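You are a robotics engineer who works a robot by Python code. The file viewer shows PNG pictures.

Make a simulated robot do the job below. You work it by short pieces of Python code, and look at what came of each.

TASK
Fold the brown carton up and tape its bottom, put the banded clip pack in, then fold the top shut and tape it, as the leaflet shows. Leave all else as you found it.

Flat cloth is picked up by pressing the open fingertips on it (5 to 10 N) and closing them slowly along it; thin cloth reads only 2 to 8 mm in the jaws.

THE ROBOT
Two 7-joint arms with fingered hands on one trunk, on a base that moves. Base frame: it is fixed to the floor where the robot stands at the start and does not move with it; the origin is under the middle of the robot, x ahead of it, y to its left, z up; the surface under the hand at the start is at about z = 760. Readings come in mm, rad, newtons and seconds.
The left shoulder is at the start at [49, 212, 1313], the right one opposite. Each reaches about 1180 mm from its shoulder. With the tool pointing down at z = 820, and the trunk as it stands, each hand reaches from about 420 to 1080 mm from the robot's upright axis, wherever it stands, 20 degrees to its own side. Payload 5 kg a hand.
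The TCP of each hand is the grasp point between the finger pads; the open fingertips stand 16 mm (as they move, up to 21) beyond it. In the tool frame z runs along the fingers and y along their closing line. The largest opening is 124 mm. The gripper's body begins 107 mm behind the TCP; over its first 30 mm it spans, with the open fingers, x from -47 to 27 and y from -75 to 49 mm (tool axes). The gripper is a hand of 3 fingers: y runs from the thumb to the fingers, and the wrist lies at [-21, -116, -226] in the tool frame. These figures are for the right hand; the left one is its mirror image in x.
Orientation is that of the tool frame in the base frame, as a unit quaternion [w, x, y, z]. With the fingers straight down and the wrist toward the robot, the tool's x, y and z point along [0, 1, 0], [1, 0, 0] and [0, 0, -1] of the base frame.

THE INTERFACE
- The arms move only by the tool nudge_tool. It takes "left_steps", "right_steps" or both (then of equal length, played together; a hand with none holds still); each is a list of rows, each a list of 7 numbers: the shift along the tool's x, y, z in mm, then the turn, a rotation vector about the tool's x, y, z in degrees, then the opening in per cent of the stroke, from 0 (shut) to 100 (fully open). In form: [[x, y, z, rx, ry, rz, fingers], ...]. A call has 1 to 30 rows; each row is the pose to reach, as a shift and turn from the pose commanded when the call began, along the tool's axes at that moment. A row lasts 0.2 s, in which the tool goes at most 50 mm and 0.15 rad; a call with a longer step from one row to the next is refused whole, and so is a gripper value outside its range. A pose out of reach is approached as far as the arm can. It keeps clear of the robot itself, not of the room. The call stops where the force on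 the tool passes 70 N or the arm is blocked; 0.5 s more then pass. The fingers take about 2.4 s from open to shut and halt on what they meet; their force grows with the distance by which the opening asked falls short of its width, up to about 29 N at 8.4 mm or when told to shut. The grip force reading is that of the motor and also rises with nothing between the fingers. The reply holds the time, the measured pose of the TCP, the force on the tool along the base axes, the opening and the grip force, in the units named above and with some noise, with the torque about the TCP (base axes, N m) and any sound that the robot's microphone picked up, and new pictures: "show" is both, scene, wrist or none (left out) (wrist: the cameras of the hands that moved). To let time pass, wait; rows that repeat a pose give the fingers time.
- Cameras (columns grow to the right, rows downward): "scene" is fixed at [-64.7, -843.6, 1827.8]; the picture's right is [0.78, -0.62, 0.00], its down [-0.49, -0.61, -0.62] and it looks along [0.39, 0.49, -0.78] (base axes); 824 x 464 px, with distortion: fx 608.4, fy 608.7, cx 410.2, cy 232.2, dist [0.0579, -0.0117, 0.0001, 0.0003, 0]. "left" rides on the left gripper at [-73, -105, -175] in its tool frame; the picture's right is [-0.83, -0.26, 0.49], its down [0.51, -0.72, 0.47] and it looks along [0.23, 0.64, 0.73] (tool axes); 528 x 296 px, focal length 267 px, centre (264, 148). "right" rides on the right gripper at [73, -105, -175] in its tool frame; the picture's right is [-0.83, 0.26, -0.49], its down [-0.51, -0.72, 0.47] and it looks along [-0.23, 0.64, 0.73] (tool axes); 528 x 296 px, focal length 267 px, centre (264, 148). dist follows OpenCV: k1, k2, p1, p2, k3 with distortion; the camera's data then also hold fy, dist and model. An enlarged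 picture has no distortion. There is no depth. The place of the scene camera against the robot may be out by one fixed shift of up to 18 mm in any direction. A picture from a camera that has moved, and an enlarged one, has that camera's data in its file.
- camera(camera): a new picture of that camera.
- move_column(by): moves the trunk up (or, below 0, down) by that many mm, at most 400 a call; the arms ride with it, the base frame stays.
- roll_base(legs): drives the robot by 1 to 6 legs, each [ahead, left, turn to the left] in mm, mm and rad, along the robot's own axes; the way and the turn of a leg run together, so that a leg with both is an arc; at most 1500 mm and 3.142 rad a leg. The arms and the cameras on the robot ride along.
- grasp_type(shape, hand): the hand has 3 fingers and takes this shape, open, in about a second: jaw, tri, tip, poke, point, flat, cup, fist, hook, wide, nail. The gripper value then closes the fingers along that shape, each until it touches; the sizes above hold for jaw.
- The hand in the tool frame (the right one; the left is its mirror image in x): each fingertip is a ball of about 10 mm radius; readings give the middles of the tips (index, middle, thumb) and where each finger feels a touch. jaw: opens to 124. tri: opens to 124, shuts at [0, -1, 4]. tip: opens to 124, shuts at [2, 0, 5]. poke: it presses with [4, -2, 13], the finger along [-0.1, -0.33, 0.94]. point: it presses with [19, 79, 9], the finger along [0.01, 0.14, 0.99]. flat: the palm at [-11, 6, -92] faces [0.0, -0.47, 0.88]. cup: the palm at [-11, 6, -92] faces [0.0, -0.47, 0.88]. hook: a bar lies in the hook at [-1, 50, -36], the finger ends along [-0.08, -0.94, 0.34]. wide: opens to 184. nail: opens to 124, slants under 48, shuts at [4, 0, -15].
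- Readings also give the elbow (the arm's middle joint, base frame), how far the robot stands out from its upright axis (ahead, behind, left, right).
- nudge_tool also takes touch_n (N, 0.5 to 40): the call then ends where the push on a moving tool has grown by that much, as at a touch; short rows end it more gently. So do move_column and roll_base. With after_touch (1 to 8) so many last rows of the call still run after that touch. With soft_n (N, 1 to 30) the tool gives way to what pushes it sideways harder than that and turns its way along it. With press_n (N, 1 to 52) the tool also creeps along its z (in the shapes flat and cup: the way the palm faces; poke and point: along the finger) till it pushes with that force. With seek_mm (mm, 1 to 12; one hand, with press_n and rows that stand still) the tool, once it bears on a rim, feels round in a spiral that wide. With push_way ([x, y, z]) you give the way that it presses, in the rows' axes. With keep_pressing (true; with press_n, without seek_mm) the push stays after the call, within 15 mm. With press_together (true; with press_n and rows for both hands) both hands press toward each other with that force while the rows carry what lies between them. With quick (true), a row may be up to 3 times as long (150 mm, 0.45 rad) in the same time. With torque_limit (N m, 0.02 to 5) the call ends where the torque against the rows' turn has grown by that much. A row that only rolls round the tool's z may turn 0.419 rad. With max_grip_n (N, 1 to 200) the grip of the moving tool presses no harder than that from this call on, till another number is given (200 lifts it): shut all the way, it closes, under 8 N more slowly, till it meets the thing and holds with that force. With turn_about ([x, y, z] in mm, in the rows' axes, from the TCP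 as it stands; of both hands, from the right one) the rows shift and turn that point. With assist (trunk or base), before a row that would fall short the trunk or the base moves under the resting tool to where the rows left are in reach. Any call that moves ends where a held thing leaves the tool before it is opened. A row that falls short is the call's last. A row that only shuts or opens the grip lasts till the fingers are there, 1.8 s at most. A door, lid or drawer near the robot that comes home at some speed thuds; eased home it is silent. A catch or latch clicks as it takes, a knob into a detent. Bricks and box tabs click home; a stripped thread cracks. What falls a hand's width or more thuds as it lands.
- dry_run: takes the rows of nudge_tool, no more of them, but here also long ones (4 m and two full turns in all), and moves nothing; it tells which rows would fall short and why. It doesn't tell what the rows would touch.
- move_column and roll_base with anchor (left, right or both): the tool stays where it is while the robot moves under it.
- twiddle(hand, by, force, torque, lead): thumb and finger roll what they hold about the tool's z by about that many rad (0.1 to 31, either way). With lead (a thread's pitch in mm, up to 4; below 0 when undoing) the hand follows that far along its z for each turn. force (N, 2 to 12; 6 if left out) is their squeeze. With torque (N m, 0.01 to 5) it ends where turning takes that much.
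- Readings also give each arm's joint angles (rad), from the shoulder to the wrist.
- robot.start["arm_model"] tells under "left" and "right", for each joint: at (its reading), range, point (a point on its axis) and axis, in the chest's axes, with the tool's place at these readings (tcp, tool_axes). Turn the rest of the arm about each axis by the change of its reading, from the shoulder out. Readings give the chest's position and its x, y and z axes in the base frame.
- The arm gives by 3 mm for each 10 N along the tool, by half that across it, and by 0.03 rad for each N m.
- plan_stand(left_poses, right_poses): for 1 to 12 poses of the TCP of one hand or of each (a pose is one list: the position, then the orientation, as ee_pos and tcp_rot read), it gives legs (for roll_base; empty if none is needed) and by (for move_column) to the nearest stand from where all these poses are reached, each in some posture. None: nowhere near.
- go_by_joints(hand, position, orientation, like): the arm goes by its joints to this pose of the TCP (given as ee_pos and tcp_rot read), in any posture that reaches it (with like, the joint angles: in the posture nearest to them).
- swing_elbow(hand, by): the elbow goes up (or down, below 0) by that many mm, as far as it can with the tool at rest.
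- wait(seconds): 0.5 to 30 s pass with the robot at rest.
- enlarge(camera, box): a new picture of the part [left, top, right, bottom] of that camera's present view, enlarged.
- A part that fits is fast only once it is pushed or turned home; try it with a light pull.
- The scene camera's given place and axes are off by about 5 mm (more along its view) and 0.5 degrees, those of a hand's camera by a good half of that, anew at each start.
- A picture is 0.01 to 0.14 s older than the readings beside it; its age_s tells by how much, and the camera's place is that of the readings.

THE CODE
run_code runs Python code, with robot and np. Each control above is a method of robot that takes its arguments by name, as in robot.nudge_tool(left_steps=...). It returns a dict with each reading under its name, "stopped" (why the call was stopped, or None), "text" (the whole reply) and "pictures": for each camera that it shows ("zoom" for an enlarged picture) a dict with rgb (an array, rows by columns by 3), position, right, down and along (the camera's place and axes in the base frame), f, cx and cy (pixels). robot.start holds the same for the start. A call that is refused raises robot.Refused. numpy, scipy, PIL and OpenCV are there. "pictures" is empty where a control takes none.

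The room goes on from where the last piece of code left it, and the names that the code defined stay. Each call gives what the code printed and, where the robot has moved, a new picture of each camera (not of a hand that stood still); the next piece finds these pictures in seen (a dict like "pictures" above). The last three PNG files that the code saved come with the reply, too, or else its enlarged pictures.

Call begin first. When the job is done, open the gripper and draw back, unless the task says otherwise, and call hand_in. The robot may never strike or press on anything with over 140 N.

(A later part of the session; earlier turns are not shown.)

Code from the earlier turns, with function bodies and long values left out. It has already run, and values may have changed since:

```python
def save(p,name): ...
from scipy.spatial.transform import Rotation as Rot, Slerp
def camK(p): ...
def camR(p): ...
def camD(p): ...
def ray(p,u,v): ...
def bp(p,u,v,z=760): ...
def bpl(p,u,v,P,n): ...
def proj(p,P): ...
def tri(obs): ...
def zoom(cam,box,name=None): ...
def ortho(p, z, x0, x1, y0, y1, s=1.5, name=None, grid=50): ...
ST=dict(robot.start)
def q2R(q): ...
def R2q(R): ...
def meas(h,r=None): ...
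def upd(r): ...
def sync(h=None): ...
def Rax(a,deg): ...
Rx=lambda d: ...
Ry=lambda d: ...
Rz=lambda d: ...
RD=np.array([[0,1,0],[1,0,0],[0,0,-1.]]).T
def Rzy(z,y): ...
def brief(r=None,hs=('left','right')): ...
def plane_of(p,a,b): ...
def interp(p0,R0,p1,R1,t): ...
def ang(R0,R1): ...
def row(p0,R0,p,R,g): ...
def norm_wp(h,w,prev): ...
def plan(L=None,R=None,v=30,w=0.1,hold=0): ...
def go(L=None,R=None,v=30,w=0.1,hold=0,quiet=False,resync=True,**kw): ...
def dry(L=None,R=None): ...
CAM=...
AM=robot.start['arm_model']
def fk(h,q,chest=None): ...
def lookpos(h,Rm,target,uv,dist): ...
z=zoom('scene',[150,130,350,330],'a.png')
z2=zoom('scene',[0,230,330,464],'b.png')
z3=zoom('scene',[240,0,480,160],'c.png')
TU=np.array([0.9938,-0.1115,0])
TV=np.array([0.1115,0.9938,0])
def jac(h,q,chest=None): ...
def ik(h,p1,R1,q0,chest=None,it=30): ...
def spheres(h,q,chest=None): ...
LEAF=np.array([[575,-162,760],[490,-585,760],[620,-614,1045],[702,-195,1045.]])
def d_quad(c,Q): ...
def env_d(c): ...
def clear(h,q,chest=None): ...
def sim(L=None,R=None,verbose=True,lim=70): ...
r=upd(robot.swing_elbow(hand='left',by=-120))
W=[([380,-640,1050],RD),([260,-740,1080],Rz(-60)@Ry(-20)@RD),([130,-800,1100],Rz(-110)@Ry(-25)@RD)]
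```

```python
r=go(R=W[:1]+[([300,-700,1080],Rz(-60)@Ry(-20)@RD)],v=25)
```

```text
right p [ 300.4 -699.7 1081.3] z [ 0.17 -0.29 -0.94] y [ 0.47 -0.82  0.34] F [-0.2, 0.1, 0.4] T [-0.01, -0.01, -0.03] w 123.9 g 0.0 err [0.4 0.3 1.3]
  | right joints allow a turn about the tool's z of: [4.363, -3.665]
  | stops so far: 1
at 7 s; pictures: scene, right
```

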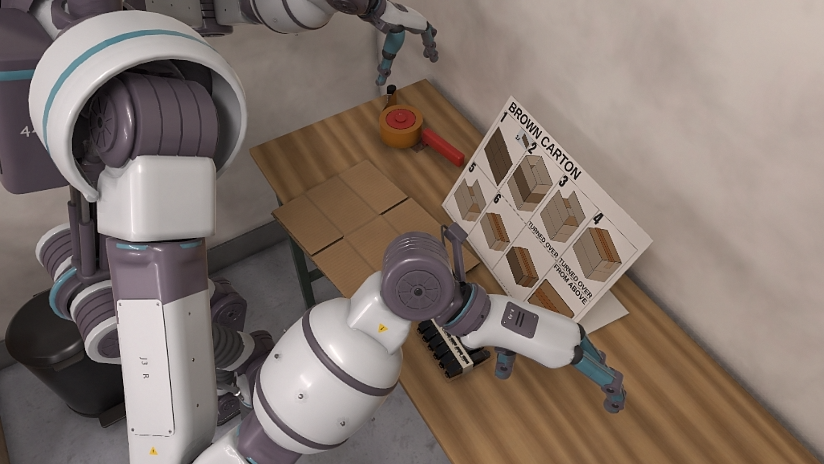

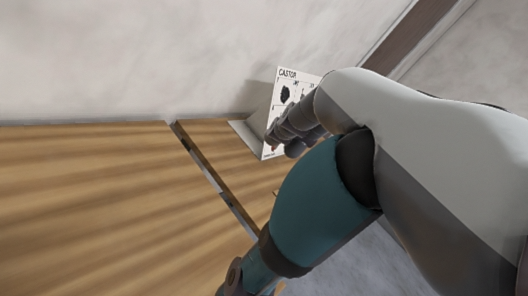

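```python
P=seen['right'];print(bp(P,168,122),bp(P,250,235),bp(P,0,127))
W=[([130,-800,1100],Rz(-110)@Ry(-15)@RD)]
sim(R=W);r=go(R=W,v=25);p=robot.camera(camera='right')['pictures']['right'];save(p,'a.png');PA=p
W=[([40,-800,1100],Rz(-160)@Ry(-5)@RD)]
sim(R=W);dry(R=W)
```

```text
[  686.677 -1047.116   760.   ] [ 306.095 -997.687  760.   ] [ 730.913 -708.378  760.   ]
right rows 9 err 0.0 q [-0.75  0.72  1.37  2.31  0.41 -1.96  1.45] elbow [-246. -554. 1153.] {}
right p [ 128.  -800.3 1099.1] z [-0.08 -0.25 -0.97] y [-0.33 -0.91  0.26] F [0.1, -0.3, -0.2] T [0.0, 0.05, -0.03] w 123.9 g 0.1 err [-2.  -0.3 -0.9]
  | right joints allow a turn about the tool's z of: [0.0, -3.665]
  | stops so far: 1
right rows 9 err 108.6 q [-1.05  0.66  1.51  2.11  0.92 -1.97  2.21] elbow [-300. -534. 1245.] {}
right hand would fall short: row 1 (row 1: joint 1, 6 at its end (1 is at the shoulder); short by 48.0 mm and 0.471 rad; another posture of the arm reaches the last pose; with assist the robot looks for a place from which the rows are in reach)
right fingertips at the last pose, as now bent (base frame): [[-25.0, -834.0, 1102.0], [-35.0, -810.0, 1101.0], [106.0, -776.0, 1091.0]]
at 10 s; pictures: scene, right, a.png
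```

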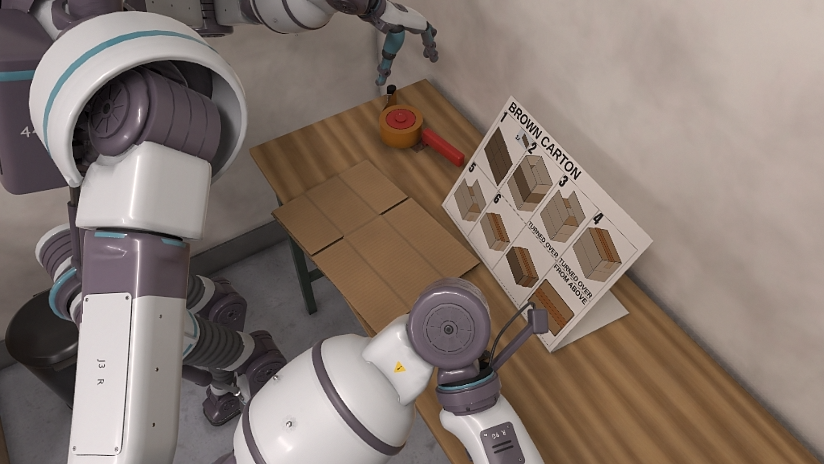

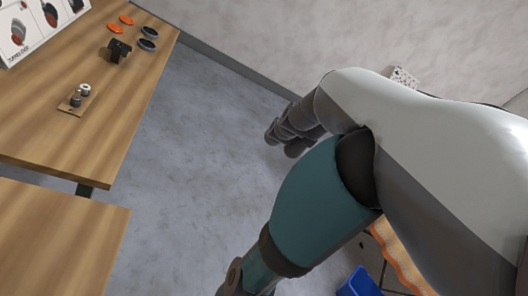

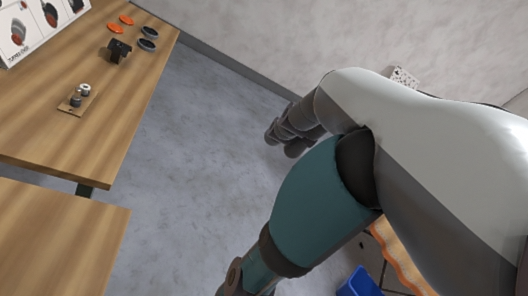

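```python
P=seen['right'];print(bp(P,360,268,0),bp(P,360,268,250),bp(P,372,225,0),bp(P,372,225,450),bp(P,131,209),bp(P,290,95,0))
from scipy.optimize import minimize
def campose(h,p,Rm): c,Rc=CAM[h];return p+Rm@c,Rc@Rm.T
def findlook(h,target,uv,q0,wts=(3,3,3,3,.3,.3,.3)):
    rg=np.array(AM[h]['range'])
    def f(q):
        p,Rm,_,_=fk(h,q);c,Rc=campose(h,p,Rm);d=Rc.T@np.array([(uv[0]-264)/267,(uv[1]-148)/267,1.]);d/=np.linalg.norm(d)
        t=np.array(target)-c;t/=np.linalg.norm(t)
        return 100*np.sum((d-t)**2)+np.sum(np.array(wts)*(q-q0)**2)
    return minimize(f,q0,bounds=[(a+.15,b-.15) for a,b in rg]).x
q0=np.array(ST['right_joint angles'])
q=findlook('right',[-650,-300,300],(130,130),q0);p,Rm,pts,_=fk('right',q);print(q0,q,p,Rm,pts)
```

```text
[-1525.184 -1276.677     0.   ] [-1167.955 -1157.759   250.   ] [-1950.663 -1685.655     0.   ] [-1153.281 -1323.219   450.   ] [ 176.189 -988.053  760.   ] [-1514.115 -3453.68      0.   ]
[-0.552  0.681  1.33   2.313  0.288 -2.009  1.276] [-1.002  0.471  0.935  2.102  0.876 -1.857 -0.16 ] [-167.215 -612.623  864.435] [[ 0.213  0.24  -0.947]
 [ 0.969 -0.172  0.175]
 [-0.121 -0.955 -0.269]] [[  49.734 -127.7   1311.368]
 [  49.734 -211.4   1311.368]
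 [ -74.972 -276.514 1282.727]
 [-348.344 -454.117 1198.178]
 [-244.586 -536.048 1136.674]
 [  14.009 -652.687 1038.388]
 [ -19.618 -650.729  994.906]]
at 10 s; pictures: none, as the robot has not moved
```

```python
def jpath(h,q1,n=6):
    q0=np.array(ST[h+'_joint angles']);return [fk(h,q0+(np.array(q1)-q0)*t)[:2] for t in np.linspace(0,1,n+1)[1:]]
q=findlook('right',[-900,-500,200],(100,100),q0,wts=(10,10,10,10,.3,.3,.3));p,Rm,pts,_=fk('right',q);print(q,p,Rm)
W=jpath('right',q);print([w[0].round() for w in W]);sim(R=W,lim=150);dry(R=W)
```

```text
[-0.915  0.461  1.123  2.111  0.715 -1.857 -0.915] [-140.507 -731.015  927.037] [[-0.374  0.292 -0.88 ]
 [ 0.927  0.13  -0.351]
 [ 0.012 -0.948 -0.319]]
[array([  92., -784., 1050.]), array([  48., -768., 1012.]), array([  -0., -755.,  984.]), array([ -48., -745.,  963.]), array([ -95., -738.,  944.]), array([-141., -731.,  927.])]
right rows 30 err 0.4 q [-1.12  0.55  1.09  2.11  0.85 -1.7  -0.76] elbow [-337. -489. 1254.] {}
every row is in reach
right fingertips at the last pose, as now bent (base frame): [[-127.0, -716.0, 858.0], [-119.0, -739.0, 856.0], [-164.0, -742.0, 994.0]]
at 10 s; pictures: scene
```

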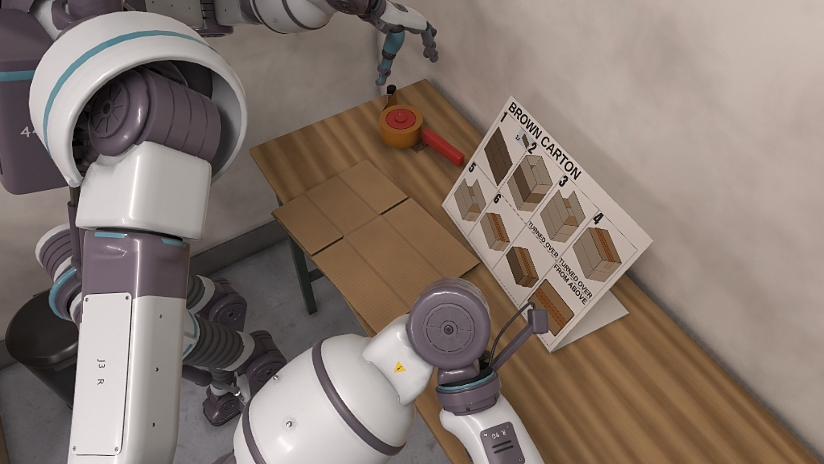

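```python
qback=np.array(ST['right_joint angles']);Wb=W
r=go(R=W[:3],v=25);p=robot.camera(camera='right')['pictures']['right'];save(p,'a.png');PB=p
r=go(R=W[3:],v=25)
```

```text
right p [  -0.2 -754.7  982.7] z [-0.77 -0.02 -0.63] y [ 0.38 -0.82 -0.44] F [-0.1, 0.8, -0.2] T [0.02, 0.03, -0.02] w 123.9 g 0.2 err [-0.1  0.1 -1.5]
  | right joints allow a turn about the tool's z of: [0.524, -2.094]
  | stops so far: 1
right p [-140.6 -732.1  924.4] z [-0.88 -0.35 -0.33] y [ 0.3   0.13 -0.95] F [-0.2, 0.7, -0.5] T [-0.01, 0.03, 0.0] w 123.9 g 0.1 err [-0.1 -1.1 -2.6]
  | right joints allow a turn about the tool's z of: [5.236, -0.873]
  | stops so far: 1
at 17 s; pictures: scene, right, a.png
```

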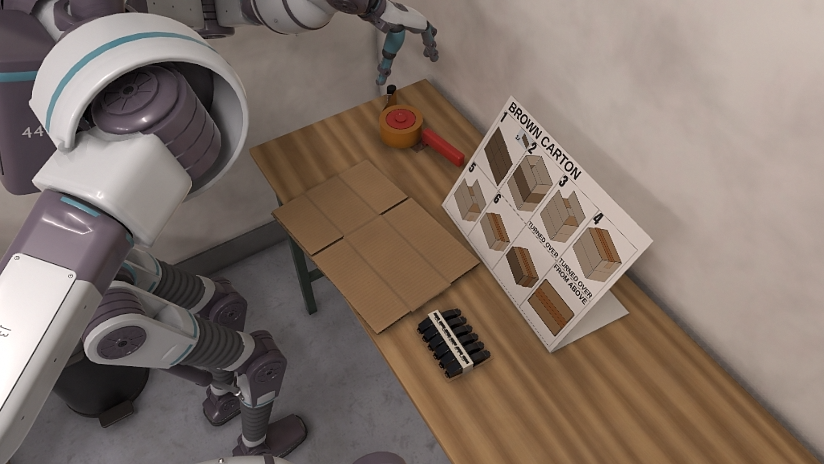

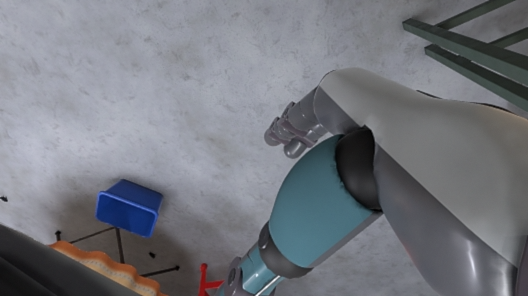

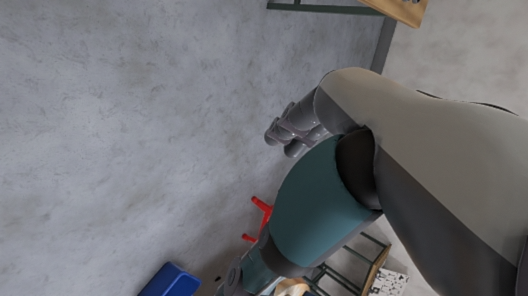

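```python
P=seen['right'];SREF=seen['scene'];save(SREF,'ref_scene.png')
ortho(P,0,-1800,400,-1600,800,0.3,'a.png',grid=200)
zc=zoom('scene',[400,295,510,390],'b.png')
ortho(SREF,760,200,900,-1000,330,0.9,'c.png')
```

```text
at 17 s; pictures: a.png, b.png, c.png
```

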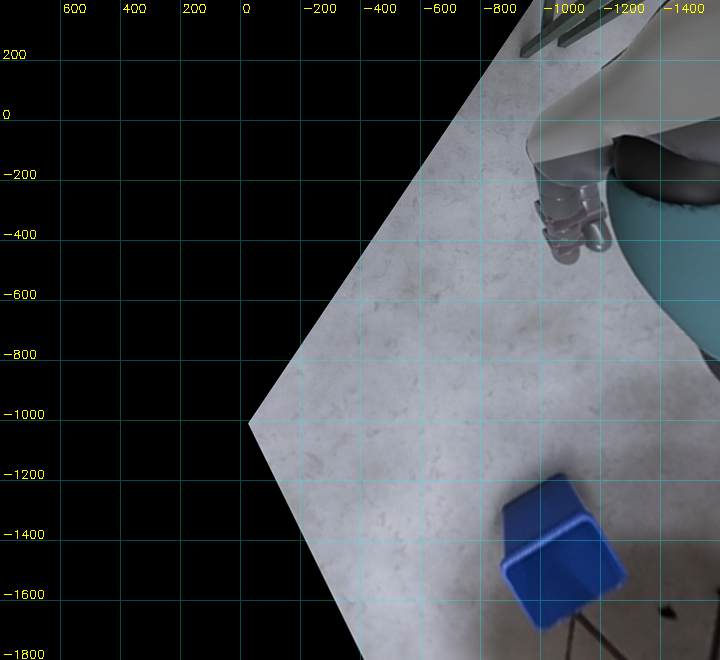

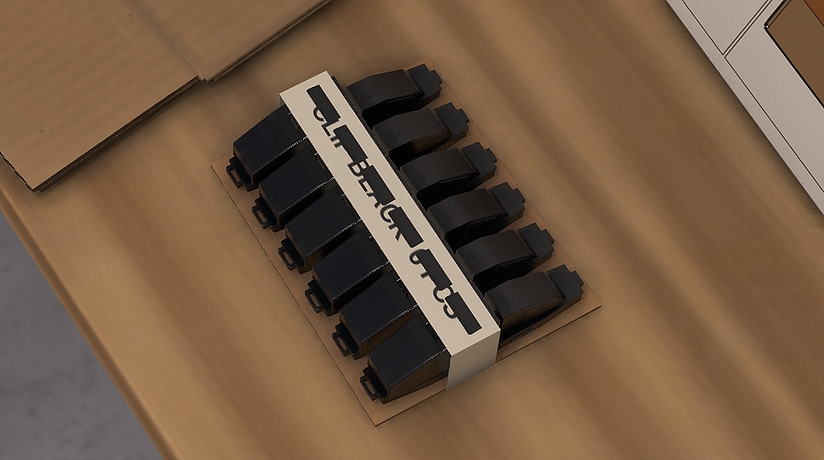

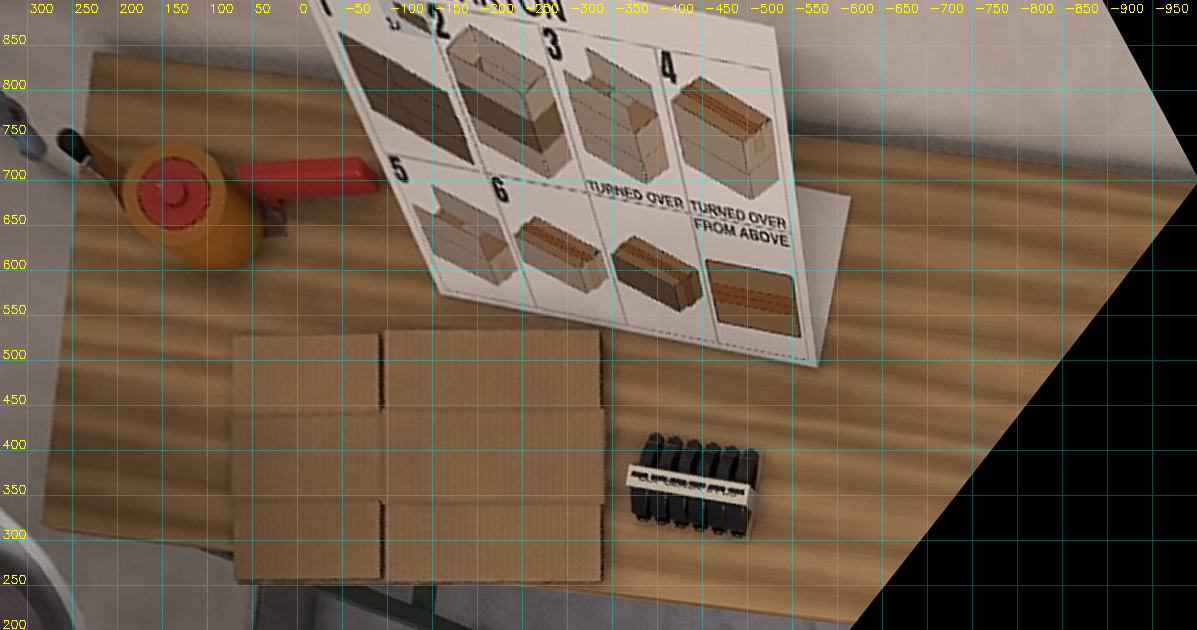

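```python
print([bp(zc,u,v,762).round() for u,v in[(210,163),(375,425),(601,306)]])
q0=np.array(ST['right_joint angles'])
q=findlook('right',[-700,50,250],(130,70),q0,wts=(6,6,6,6,.3,.3,.3));p,Rm,pts,_=fk('right',q);print(q,p,Rm)
W=jpath('right',q,3);print([w[0].round() for w in W]);sim(R=W,lim=150);dry(R=W)
```

```text
[array([ 318., -375.,  762.]), array([ 296., -503.,  762.]), array([ 399., -521.,  762.])]
[-1.002  0.482  1.029  2.095  1.248 -1.857 -1.096] [-132.742 -613.891  878.741] [[-0.48   0.345 -0.807]
 [ 0.721  0.679 -0.139]
 [ 0.5   -0.648 -0.574]]
[array([-140., -693.,  904.]), array([-137., -654.,  889.]), array([-133., -614.,  879.])]
right rows 9 err 0.0 q [-0.98  0.47  1.03  2.1   1.23 -1.88 -1.1 ] elbow [-346. -456. 1193.] {}
every row is in reach
right fingertips at the last pose, as now bent (base frame): [[-116.0, -561.0, 834.0], [-105.0, -578.0, 820.0], [-160.0, -664.0, 923.0]]
at 17 s; pictures: scene
```

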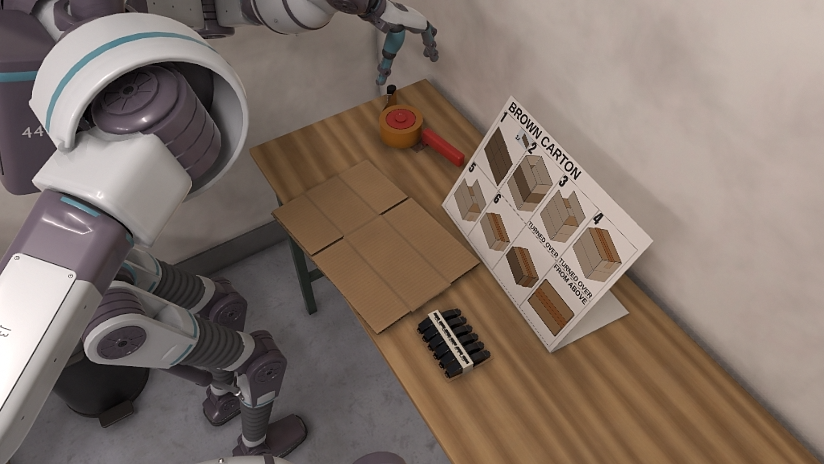

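```python
r=go(R=W,v=20);P=robot.camera(camera='right')['pictures']['right'];ortho(P,0,-1800,400,-1200,1200,0.25,'a.png',grid=200);print()
```

```text
right p [-132.1 -614.9  878.7] z [-0.8  -0.14 -0.58] y [ 0.35  0.68 -0.65] F [-0.6, 0.7, 0.6] T [-0.04, 0.01, 0.02] w 123.9 g 0.0 err [ 0.6 -1.  -0. ]
  | right joints allow a turn about the tool's z of: [2.967, -1.047]
  | stops so far: 1
at 19 s; pictures: scene, right, a.png
```

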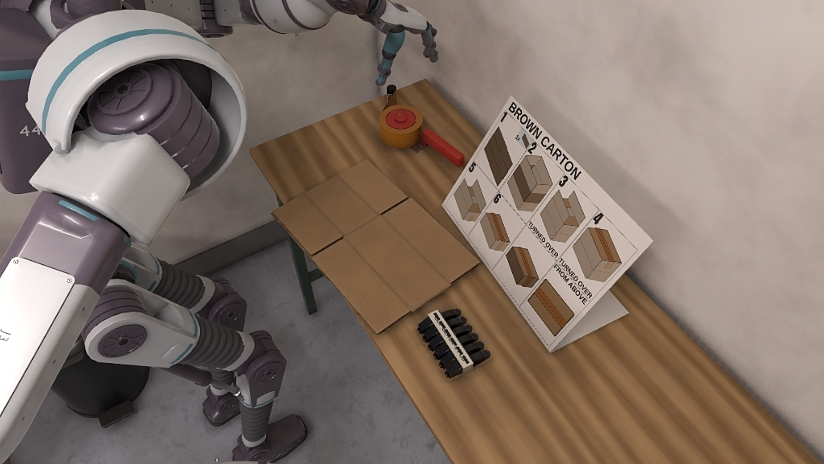

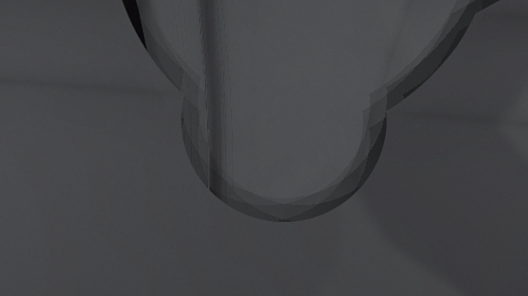

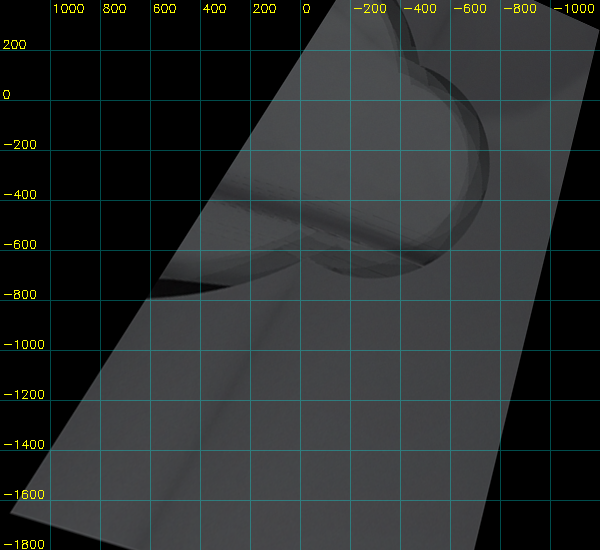

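```python
def findlook(h,target,uv,q0,wts=(3,3,3,3,.3,.3,.3),j6=1.3,extra=None):
    rg=np.array(AM[h]['range']).copy();rg[5]=[-j6-.15,j6+.15]
    def f(q):
        p,Rm,_,_=fk(h,q);c,Rc=campose(h,p,Rm);d=Rc.T@np.array([(uv[0]-264)/267,(uv[1]-148)/267,1.]);d/=np.linalg.norm(d)
        t=np.array(target)-c;t/=np.linalg.norm(t)
        return 100*np.sum((d-t)**2)+np.sum(np.array(wts)*(q-q0)**2)+(extra(p,Rm,c) if extra else 0)
    return minimize(f,np.clip(q0,rg[:,0]+.15,rg[:,1]-.15),bounds=[(a+.15,b-.15) for a,b in rg]).x
q0=np.array(ST['right_joint angles'])
for q7 in(-1.1,0,1,2):
    qq=q0.copy();qq[6]=q7
    q=findlook('right',[-700,50,250],(130,110),qq,wts=(2,2,2,1,.3,.3,.3),j6=1.5);p,Rm,pts,_=fk('right',q);print(q,p.round(),pts[3].round(),pts[5].round(),campose('right',p,Rm)[0].round())
```

```text
[-1.002  0.364  0.684  1.811  1.193 -1.5   -1.215] [-270. -529.  709.] [-372. -404. 1188.] [-134. -637.  895.] [-204. -556.  914.]
[-1.002  0.353  0.635  1.748  1.021 -1.5   -0.654] [-327. -517.  708.] [-374. -398. 1186.] [-166. -629.  870.] [-194. -524.  879.]
[-1.002  0.286  0.556  1.621  0.881 -1.5   -0.087] [-416. -458.  694.] [-385. -365. 1182.] [-248. -594.  828.] [-233. -489.  804.]
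[-1.002  0.056  0.489  1.475  1.361 -1.5    2.852] [-419. -286.  608.] [-408. -256. 1175.] [-384. -465.  785.] [-466. -468.  715.]
at 19 s; pictures: none, as the robot has not moved
```

```python
W=[Wb[5],Wb[4],Wb[3],Wb[2],Wb[1],Wb[0],([130,-800,1100],Rz(-100)@Ry(-15)@RD),([300,-700,1080],Rz(-50)@Ry(-20)@RD),([400,-600,1060],Rz(0)@Ry(-20)@RD)]
WL=[([560,45,1020],Ry(-15)@RD)]
sim(R=W);sim(L=WL,lim=150)
```

```text
right rows 54 err 0.4 q [-0.69  0.78  1.16  2.29  1.32 -0.81 -0.05] elbow [-216. -571. 1139.] {}
left rows 4 err 0.0 q [ 1.06  0.62 -1.01  2.44  0.15 -1.81  1.16] elbow [ 333.  465. 1023.] {'wallL': (25, 'elbow', 3), 'wallB': (139, 'knuckle', 0)}
at 19 s; pictures: none, as the robot has not moved
```

```python
r=go(R=W,v=35,w=0.13)
r=upd(robot.roll_base(legs=[[-240,-120,0]]));sync();brief(r);print(r['robot x, y, heading'],r['chest position'],r['left_elbow'],r['right_elbow'],r['right_joint angles'])
```

```text
right p [ 399.6 -601.  1061.1] z [ 0.34 -0.   -0.94] y [0.94 0.   0.34] F [0.3, -0.4, 0.3] T [0.01, 0.01, 0.0] w 124.0 g 0.1 err [-0.4 -1.   1.1]
  | right joints allow a turn about the tool's z of: [2.443, -3.316]
  | stops so far: 1
left p [399.8 -75.6 979.8] z [ 0. -0. -1.] y [1. 0. 0.] F [-0.3, -0.9, 0.1] T [0.0, -0.01, -0.04] w 123.8 g 0.1 err [0. 0. 0.]
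right p [ 160.1 -722.1 1060.7] z [ 0.35 -0.   -0.94] y [0.94 0.   0.35] F [1.0, -0.5, -0.5] T [0.03, -0.06, 0.02] w 124.0 g 0.0 err [0. 0. 0.]
  | stops so far: 1
[-240.0, -124.0, 0.003] [-210.0, -121.1, 1320.6] [119.6, 319.6, 1033.2] [-434.2, -670.7, 1075.1] [-0.51, 0.712, 1.124, 2.285, 1.297, -0.963, -0.106]
at 31 s; pictures: scene, right, left
```

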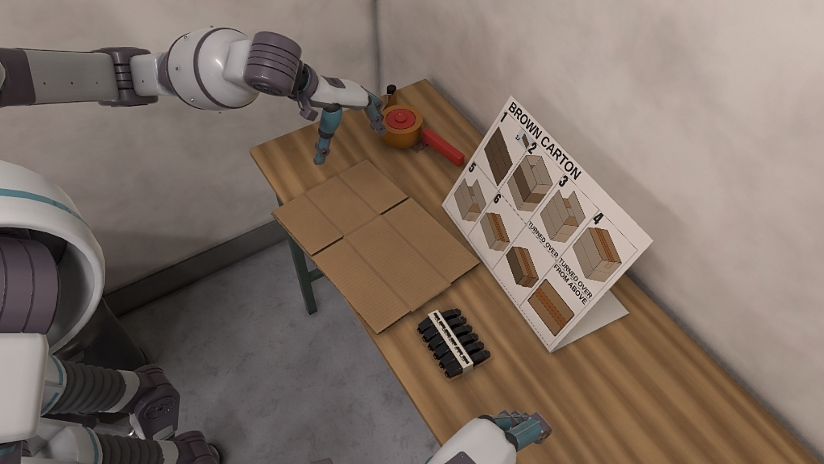

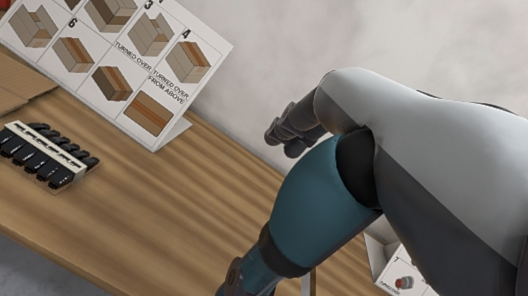

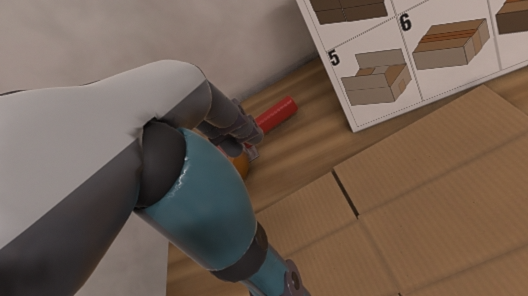

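```python
WL=[([560,100,980],RD),([660,235,905],RD)]
Rr=Rz(-10)@Ry(-25)@RD
pr=lookpos('right',Rr,[600,-380,900],(170,110),480);print(pr)
WR=[(pr,Rr)]
sim(L=WL,R=WR,lim=120)
```

```text
[ 325.674 -467.168 1004.296]
left rows 21 err 0.0 q [ 1.22  0.7  -0.76  1.3   0.76 -1.1   0.39] elbow [ 120.  379. 1091.] {'wallB': (114, 'knuckle', 20)}
right rows 21 err 5.2 q [ 0.17  1.05 -0.08  2.47  0.13 -1.2   1.06] elbow [-195. -747. 1073.] {}
arm-arm (436, 'cam', 'cam', 12)
at 31 s; pictures: none, as the robot has not moved
```

```python
r=go(L=WL,R=WR)
def zat(cam,P,half,name=None,ar=1.78):
    p=robot.camera(camera=cam)['pictures'][cam];u,v=proj(p,P)[0];H,Wd=p['rgb'].shape[:2]
    hw=half*ar;hh=half
    u=np.clip(u,hw,Wd-hw);v=np.clip(v,hh,H-hh)
    return zoom(cam,[u-hw,v-hh,u+hw,v+hh],name)
G1=zat('left',[665,100,790],90,'a.png');G1b=zat('left',[680,185,790],35,'b.png');zat('right',[600,-380,900],100,'c.png');print()
```

```text
left p [659.4 235.6 904.4] z [ 0. -0. -1.] y [1. 0. 0.] F [-0.3, -0.5, -0.4] T [0.01, 0.0, 0.0] w 123.8 g 0.0 err [-0.6  0.6 -0.6]
right p [ 325.4 -466.  1003.2] z [ 0.41 -0.07 -0.91] y [ 0.89 -0.16  0.42] F [-0.2, 0.0, 0.0] T [0.01, 0.03, 0.02] w 124.0 g 0.0 err [-0.3  1.2 -1.1]
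  | left joints allow a turn about the tool's z of: [1.396, -2.094]
  | right joints allow a turn about the tool's z of: [2.094, -5.061]
  | stops so far: 1
at 36 s; pictures: scene, right, left, a.png, b.png, c.png
```

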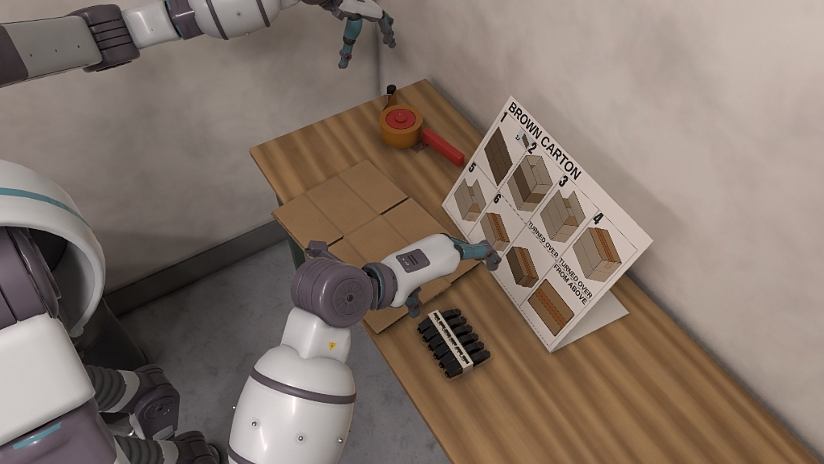

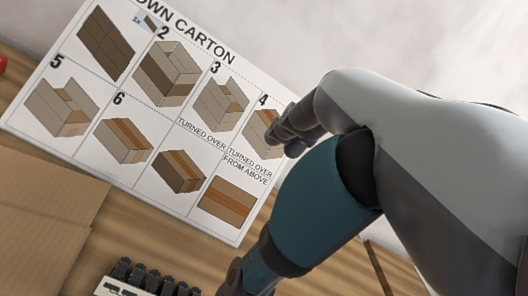

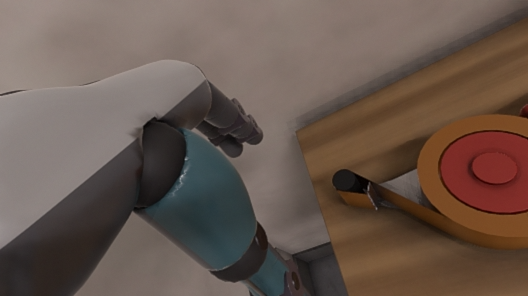

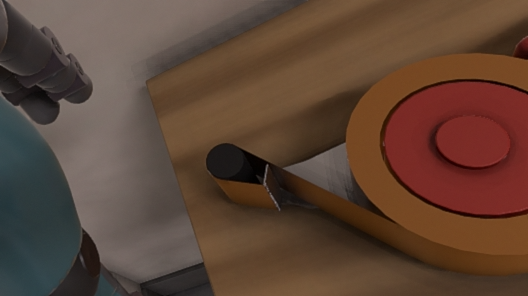

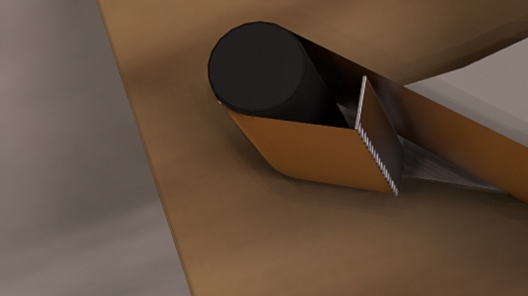

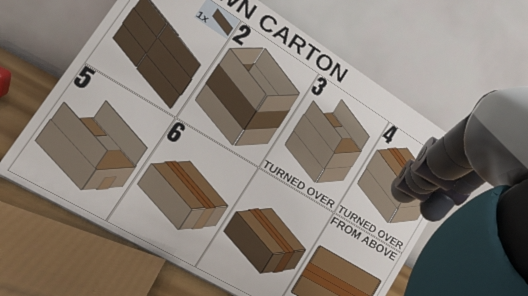

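```python
GA=robot.camera(camera='left')['pictures']['left']
WL=[([680,140,905],Rz(10)@RD)]
sim(L=WL);r=go(L=WL)
G2=zat('left',[680,40,790],85,'a.png')
WL=[([560,180,900],Ry(-15)@Rz(10)@RD)]
sim(L=WL);r=go(L=WL)
G3=zat('left',[680,100,790],65,'b.png')
G4=zoom('scene',[365,75,475,175],'c.png')
```

```text
left rows 4 err 0.0 q [ 1.25  0.54 -0.81  1.3   0.53 -1.23  0.69] elbow [ 159.  317. 1077.] {}
left p [680.4 140.9 904.5] z [ 0. -0. -1.] y [ 0.98  0.17 -0.  ] F [-0.1, 0.2, -0.1] T [0.02, -0.02, 0.0] w 123.8 g 0.0 err [ 0.4  0.9 -0.5]
  | left joints allow a turn about the tool's z of: [1.571, -1.745]
  | stops so far: 1
left rows 6 err 0.0 q [ 0.93  0.83 -0.73  1.8   0.3  -1.09  0.98] elbow [  22.  427. 1046.] {}
left p [559.1 182.1 900.8] z [ 0.26  0.   -0.97] y [0.95 0.17 0.25] F [-0.1, -0.6, 0.3] T [0.02, -0.02, -0.01] w 123.8 g 0.1 err [-0.9  2.1  0.8]
  | left joints allow a turn about the tool's z of: [3.84, -1.396]
  | stops so far: 1
at 40 s; pictures: scene, left, a.png, b.png, c.png
```

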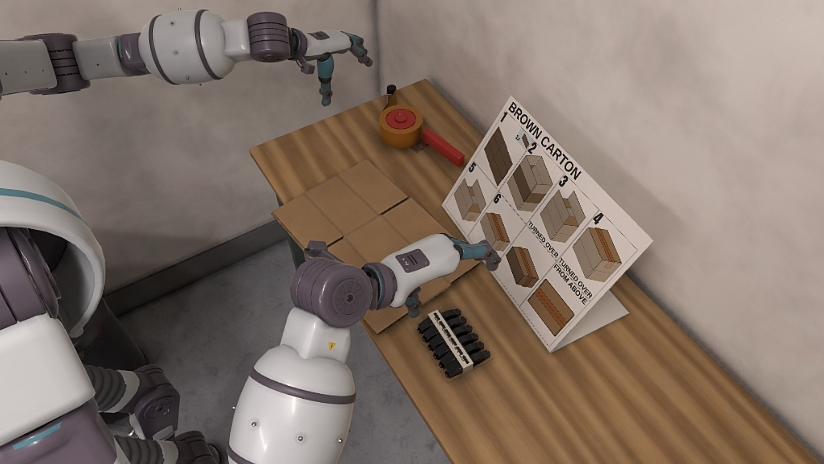

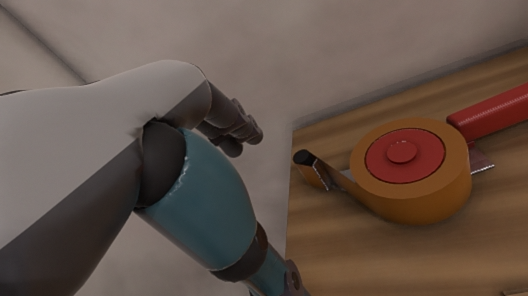

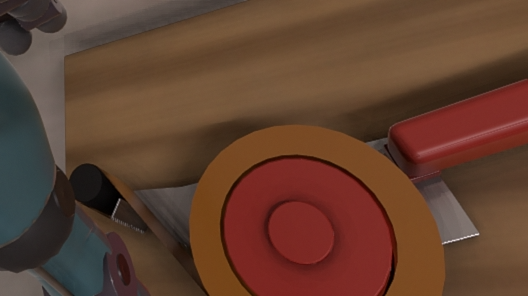

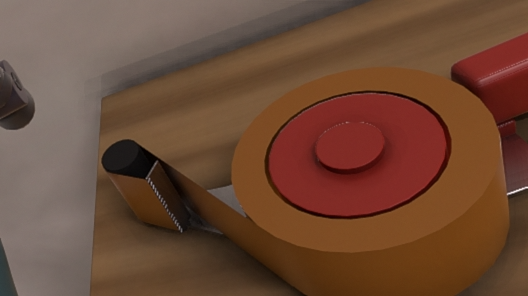

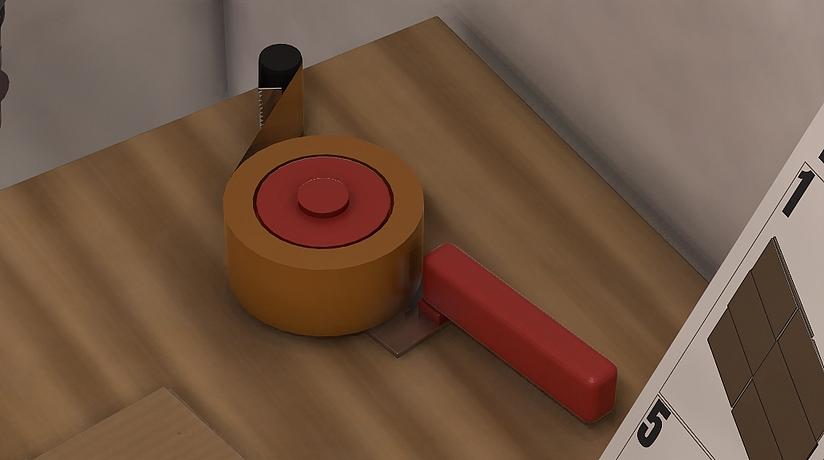

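```python
F={'roller':[(G1b,256,67),(G2,87,182),(G3,122,157),(G4,280,58)],
'teeth':[(G1b,357,128),(G2,111,216),(G3,146,179),(G4,259,89)],
'bladebase':[(G1b,365,77),(G2,120,198),(G3,156,161),(G4,281,89)],
'hub':[(G1,475,141),(G2,301,232),(G3,351,146),(G4,323,195)],
'tablecorner':[(G1,147,81),(G2,65,57),(G3,102,97),(G4,436,16)],
'platecorner':[(G2,479,234),(seen['left'],494,167),(G4,398,356)]}
for k,o in F.items():
    X,e=tri(o[:-1]);X2,e2=tri(o);p,u,v=o[-1];oo,d=ray(p,u,v);off=(np.eye(3)-np.outer(d,d))@(X-oo);print(k,X.round(1),e,X2.round(1),e2,'scene off',off.round(1))
```

```text
roller [691.3 175.1 813.6] [1.0, 0.6, 0.5] [685.3 173.3 827. ] [2.3, 4.3, 6.1, 8.2] scene off [ -3.   -9.8 -12.3]
teeth [666.1 162.2 814.3] [1.7, 1.4, 0.4] [661.4 161.  826.6] [2.5, 4.5, 5.4, 7.0] scene off [ -3.   -8.9 -11.2]
bladebase [675.  154.4 815.7] [1.1, 0.8, 0.5] [670.5 153.5 827.1] [2.3, 4.0, 5.0, 6.7] scene off [ -3.   -8.3 -10.5]
hub [635.   64.5 818.3] [1.1, 0.9, 0.3] [631.5  67.  831.1] [2.7, 3.7, 6.0, 6.3] scene off [ -3.7 -10.1 -11.9]
tablecorner [828.8 204.  761.7] [1.4, 0.9, 0.6] [821.5 202.1 773.1] [3.4, 3.3, 4.7, 8.7] scene off [ -3.   -8.5 -11.1]
platecorner [627.5 -11.7 759.9] [0.3, 0.3] [623.2  -6.9 776.9] [2.8, 6.2, 4.4] scene off [ -3.5 -12.5 -12.3]
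at 40 s; pictures: none, as the robot has not moved
```

```python
Rl=Rz(-25)@Ry(-35)@RD
pl=lookpos('left',Rl,[280,20,765],(390,170),330);print(pl,campose('left',pl,Rl)[0])
Rr=Rz(20)@Ry(-35)@RD
pr=lookpos('right',Rr,[330,-350,765],(140,170),330);print(pr,campose('right',pr,Rr)[0])
WL=[([400,130,900],Rl),(pl,Rl)];WR=[(pr+[0,0,60],Rr),(pr,Rr)]
sim(L=WL,R=WR,lim=100)
```

```text
[237.154 158.123 848.471] [ 38.4   171.139 931.392]
[ 275.018 -484.263  848.48 ] [  75.247 -478.438  930.845]
left rows 14 err 0.0 q [-0.32  1.02 -0.05  2.27 -0.39 -0.19  1.16] elbow [-316.  499. 1094.] {'wallL': (28, 'elbow', 7)}
right rows 14 err 0.2 q [-0.33  0.94  0.14  2.15  0.5  -0.13  0.32] elbow [-335. -721. 1074.] {}
arm-arm (484, 'cam', 'cam', 0)
at 40 s; pictures: none, as the robot has not moved
```

```python
def swingq(h,q,dz):
    q=np.array(q,float);p,Rm,pts,_=fk(h,q);z0=pts[3][2];rg=np.array(AM[h]['range']);out=[q]
    for _ in range(300):
        _,_,J=jac(h,q);n=np.linalg.svd(J)[2][-1];e=fk(h,q)[2][3][2];de=(fk(h,q+n*1e-3)[2][3][2]-e)/1e-3
        if (e-z0-dz)*np.sign(dz)>=0 or abs(de)<15: break
        q2,_=ik(h,p,Rm,q+n*0.02*np.sign(de*dz))
        if (q2<rg[:,0]+.03).any() or (q2>rg[:,1]-.03).any(): break
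        q=q2;out.append(q)
    return out
def simswing(h,dz):
    o=swingq(h,ST[h+'_joint angles'],dz);best={}
    for q in o:
        for k,x in clear(h,q).items():
            if k not in best or x[0]<best[k][0]: best[k]=(round(x[0]),x[1])
    print(h,'swing q',o[-1].round(2),'elbow',fk(h,o[-1])[2][3].round(),{k:x for k,x in best.items() if x[0]<120});return o[-1]
def swing(h,dz):
    r=upd(robot.swing_elbow(hand=h,by=dz));print(h,'elbow',r[h+'_elbow'],r[h+'_joint angles'],r['stopped']);return r
simswing('left',-110);simswing('right',-130)
```

```text
left swing q [ 0.71  0.51 -0.27  1.81  0.2  -1.19  0.56] elbow [ -6. 317. 933.] {'wallL': (97, 'elbow')}
right swing q [ 0.32  0.04  0.34  2.48  0.17 -1.39 -0.07] elbow [-165. -364.  836.] {}
at 40 s; pictures: none, as the robot has not moved
```

```python
print(ST['right_elbow'],ST['right_joint angles'])
swing('left',-110);sync()
Q=sim(L=WL,R=WR,lim=100)
```

```text
[-217.7, -638.8, 944.2] [0.171, 0.689, 0.086, 2.475, 0.173, -1.264, 0.649]
left elbow [-2.6, 323.4, 935.0] [0.716, 0.532, -0.29, 1.805, 0.209, -1.187, 0.583] None
left rows 14 err 0.0 q [-0.32  0.87  0.04  2.27  0.39 -0.2   0.31] elbow [-350.  459. 1050.] {'wallL': (89, 'elbow', 7), 'behind': (93, 'elbow', 13)}
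right rows 14 err 0.2 q [-0.33  0.94  0.14  2.15  0.5  -0.13  0.32] elbow [-335. -720. 1074.] {}
arm-arm (484, 'cam', 'cam', 0)
at 41 s; pictures: scene
```

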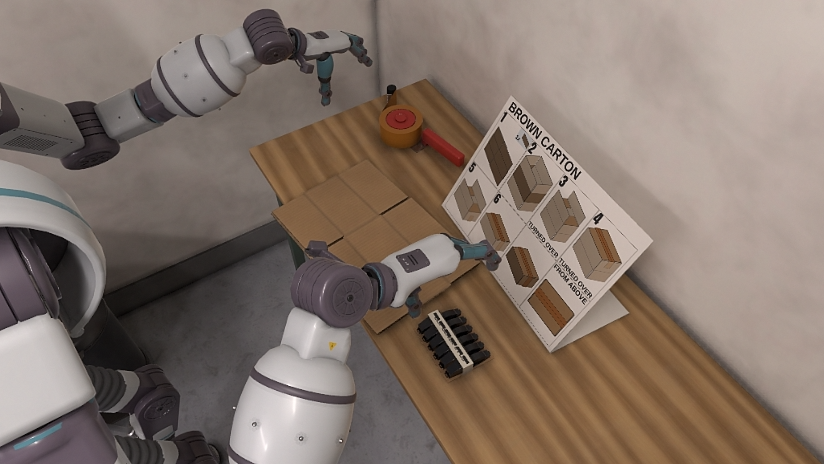

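```python
RA=robot.camera(camera='right')['pictures']['right'];RAz=zoom('right',[0,120,300,296])
pl=lookpos('left',Rl,[280,0,765],(390,170),290);print(pl)
WL=[([400,90,900],Rl),(pl,Rl)]
sim(L=WL,R=WR,lim=100);r=go(L=WL,R=WR,v=25);print(ST['left_elbow'],ST['right_elbow'])
C1=zat('left',[280,30,765],40,'a.png');C2=zat('right',[300,-345,765],45,'b.png');C3=zat('right',[440,-345,765],40,'c.png')
```

```text
[266.439 119.803 828.302]
left rows 15 err 0.0 q [-0.16  0.81 -0.11  2.22  0.29 -0.26  0.34] elbow [-318.  435. 1005.] {}
right rows 15 err 0.2 q [-0.33  0.94  0.14  2.15  0.5  -0.13  0.32] elbow [-335. -720. 1074.] {}
arm-arm (478, 'cam', 'cam', 0)
left p [267.1 120.8 827.5] z [ 0.52 -0.24 -0.82] y [ 0.74 -0.35  0.58] F [0.3, -0.3, -0.3] T [0.0, -0.01, -0.03] w 123.8 g 0.0 err [ 0.7  1.  -0.8]
right p [ 275.4 -485.3  848.7] z [ 0.54  0.19 -0.82] y [0.77 0.28 0.57] F [0.7, -0.1, 0.5] T [0.01, -0.02, 0.0] w 124.0 g 0.1 err [ 0.4 -1.   0.2]
  | left joints allow a turn about the tool's z of: [0.698, -0.873]
  | right joints allow a turn about the tool's z of: [1.047, -4.363]
  | stops so far: 1
[-319.4, 433.7, 1006.5] [-336.9, -718.2, 1072.9]
at 45 s; pictures: scene, right, left, a.png, b.png, c.png
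```

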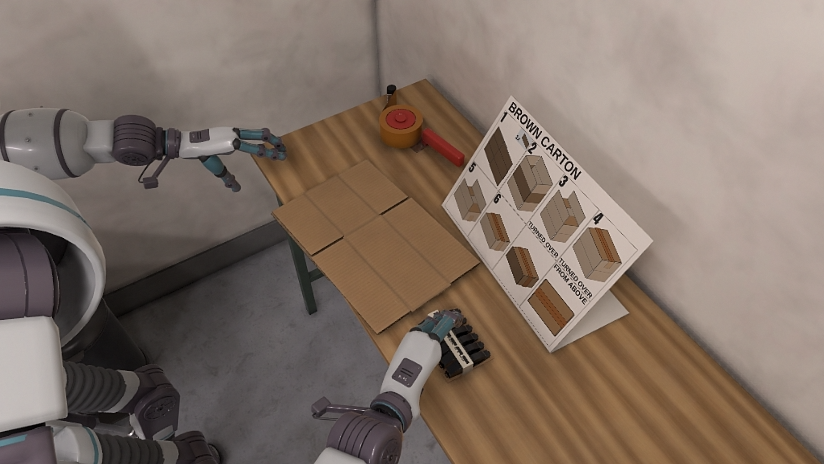

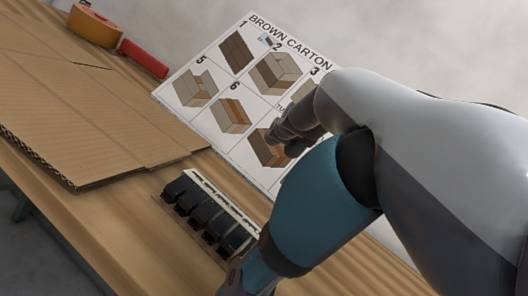

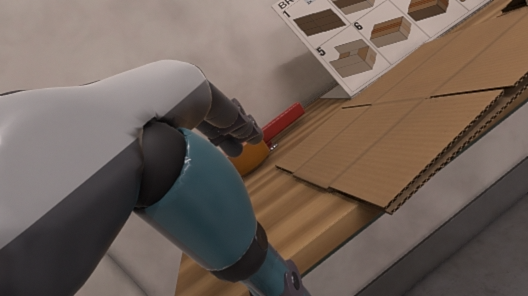

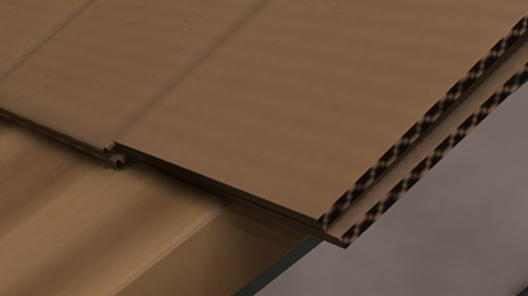

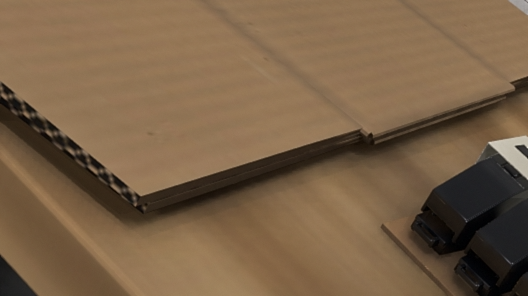

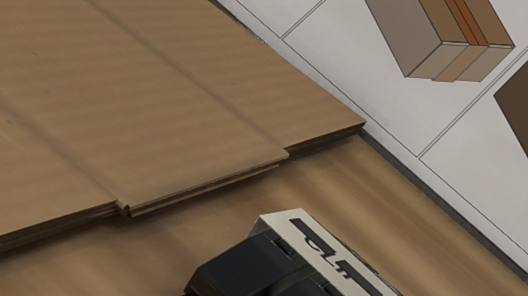

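```python
CL=seen['left'];CR=seen['right']
Rr2=Rz(25)@Ry(-45)@RD
pr=lookpos('right',Rr2,[255,-170,765],(130,130),300);print(pr,campose('right',pr,Rr2)[0])
WR=[([230,-400,850],Rr2),(pr,Rr2)]
sim(L=(None,),R=WR,lim=100)
D1=zat('left',[256,-110,765],30,'a.png')
```

```text
[ 231.657 -327.123  789.998] [  21.733 -343.583  838.859]
left rows 8 err 0.0 q [-0.16  0.81 -0.11  2.22  0.3  -0.26  0.33] elbow [-319.  434. 1005.] {}
right rows 8 err 0.0 q [-0.25  0.64 -0.14  2.13  0.31  0.03  0.13] elbow [-374. -615.  975.] {'table': (99, 'knuckle', 7)}
arm-arm (417, 'knuckle', 'knuckle', 7)
at 45 s; pictures: a.png
```

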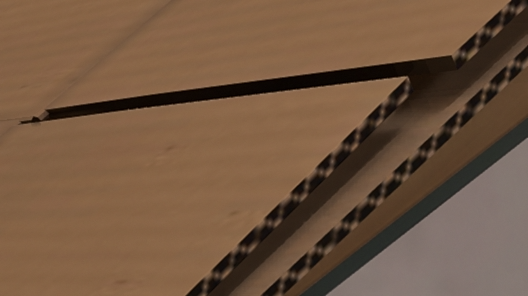

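```python
r=go(R=WR,v=20)
D2=zat('right',[250,-150,765],40,'a.png');D3=zat('right',[250,-250,765],40,'b.png');CR2=robot.camera(camera='right')['pictures']['right']
zb=zoom('scene',[260,145,500,365])
```

```text
right p [ 232.8 -325.7  791.6] z [ 0.64  0.3  -0.71] y [0.64 0.3  0.71] F [0.4, -0.4, 0.1] T [0.01, 0.03, 0.0] w 124.0 g 0.1 err [1.1 1.4 1.6]
  | right joints allow a turn about the tool's z of: [0.698, -4.189]
  | stops so far: 1
at 47 s; pictures: scene, right, a.png, b.png
```

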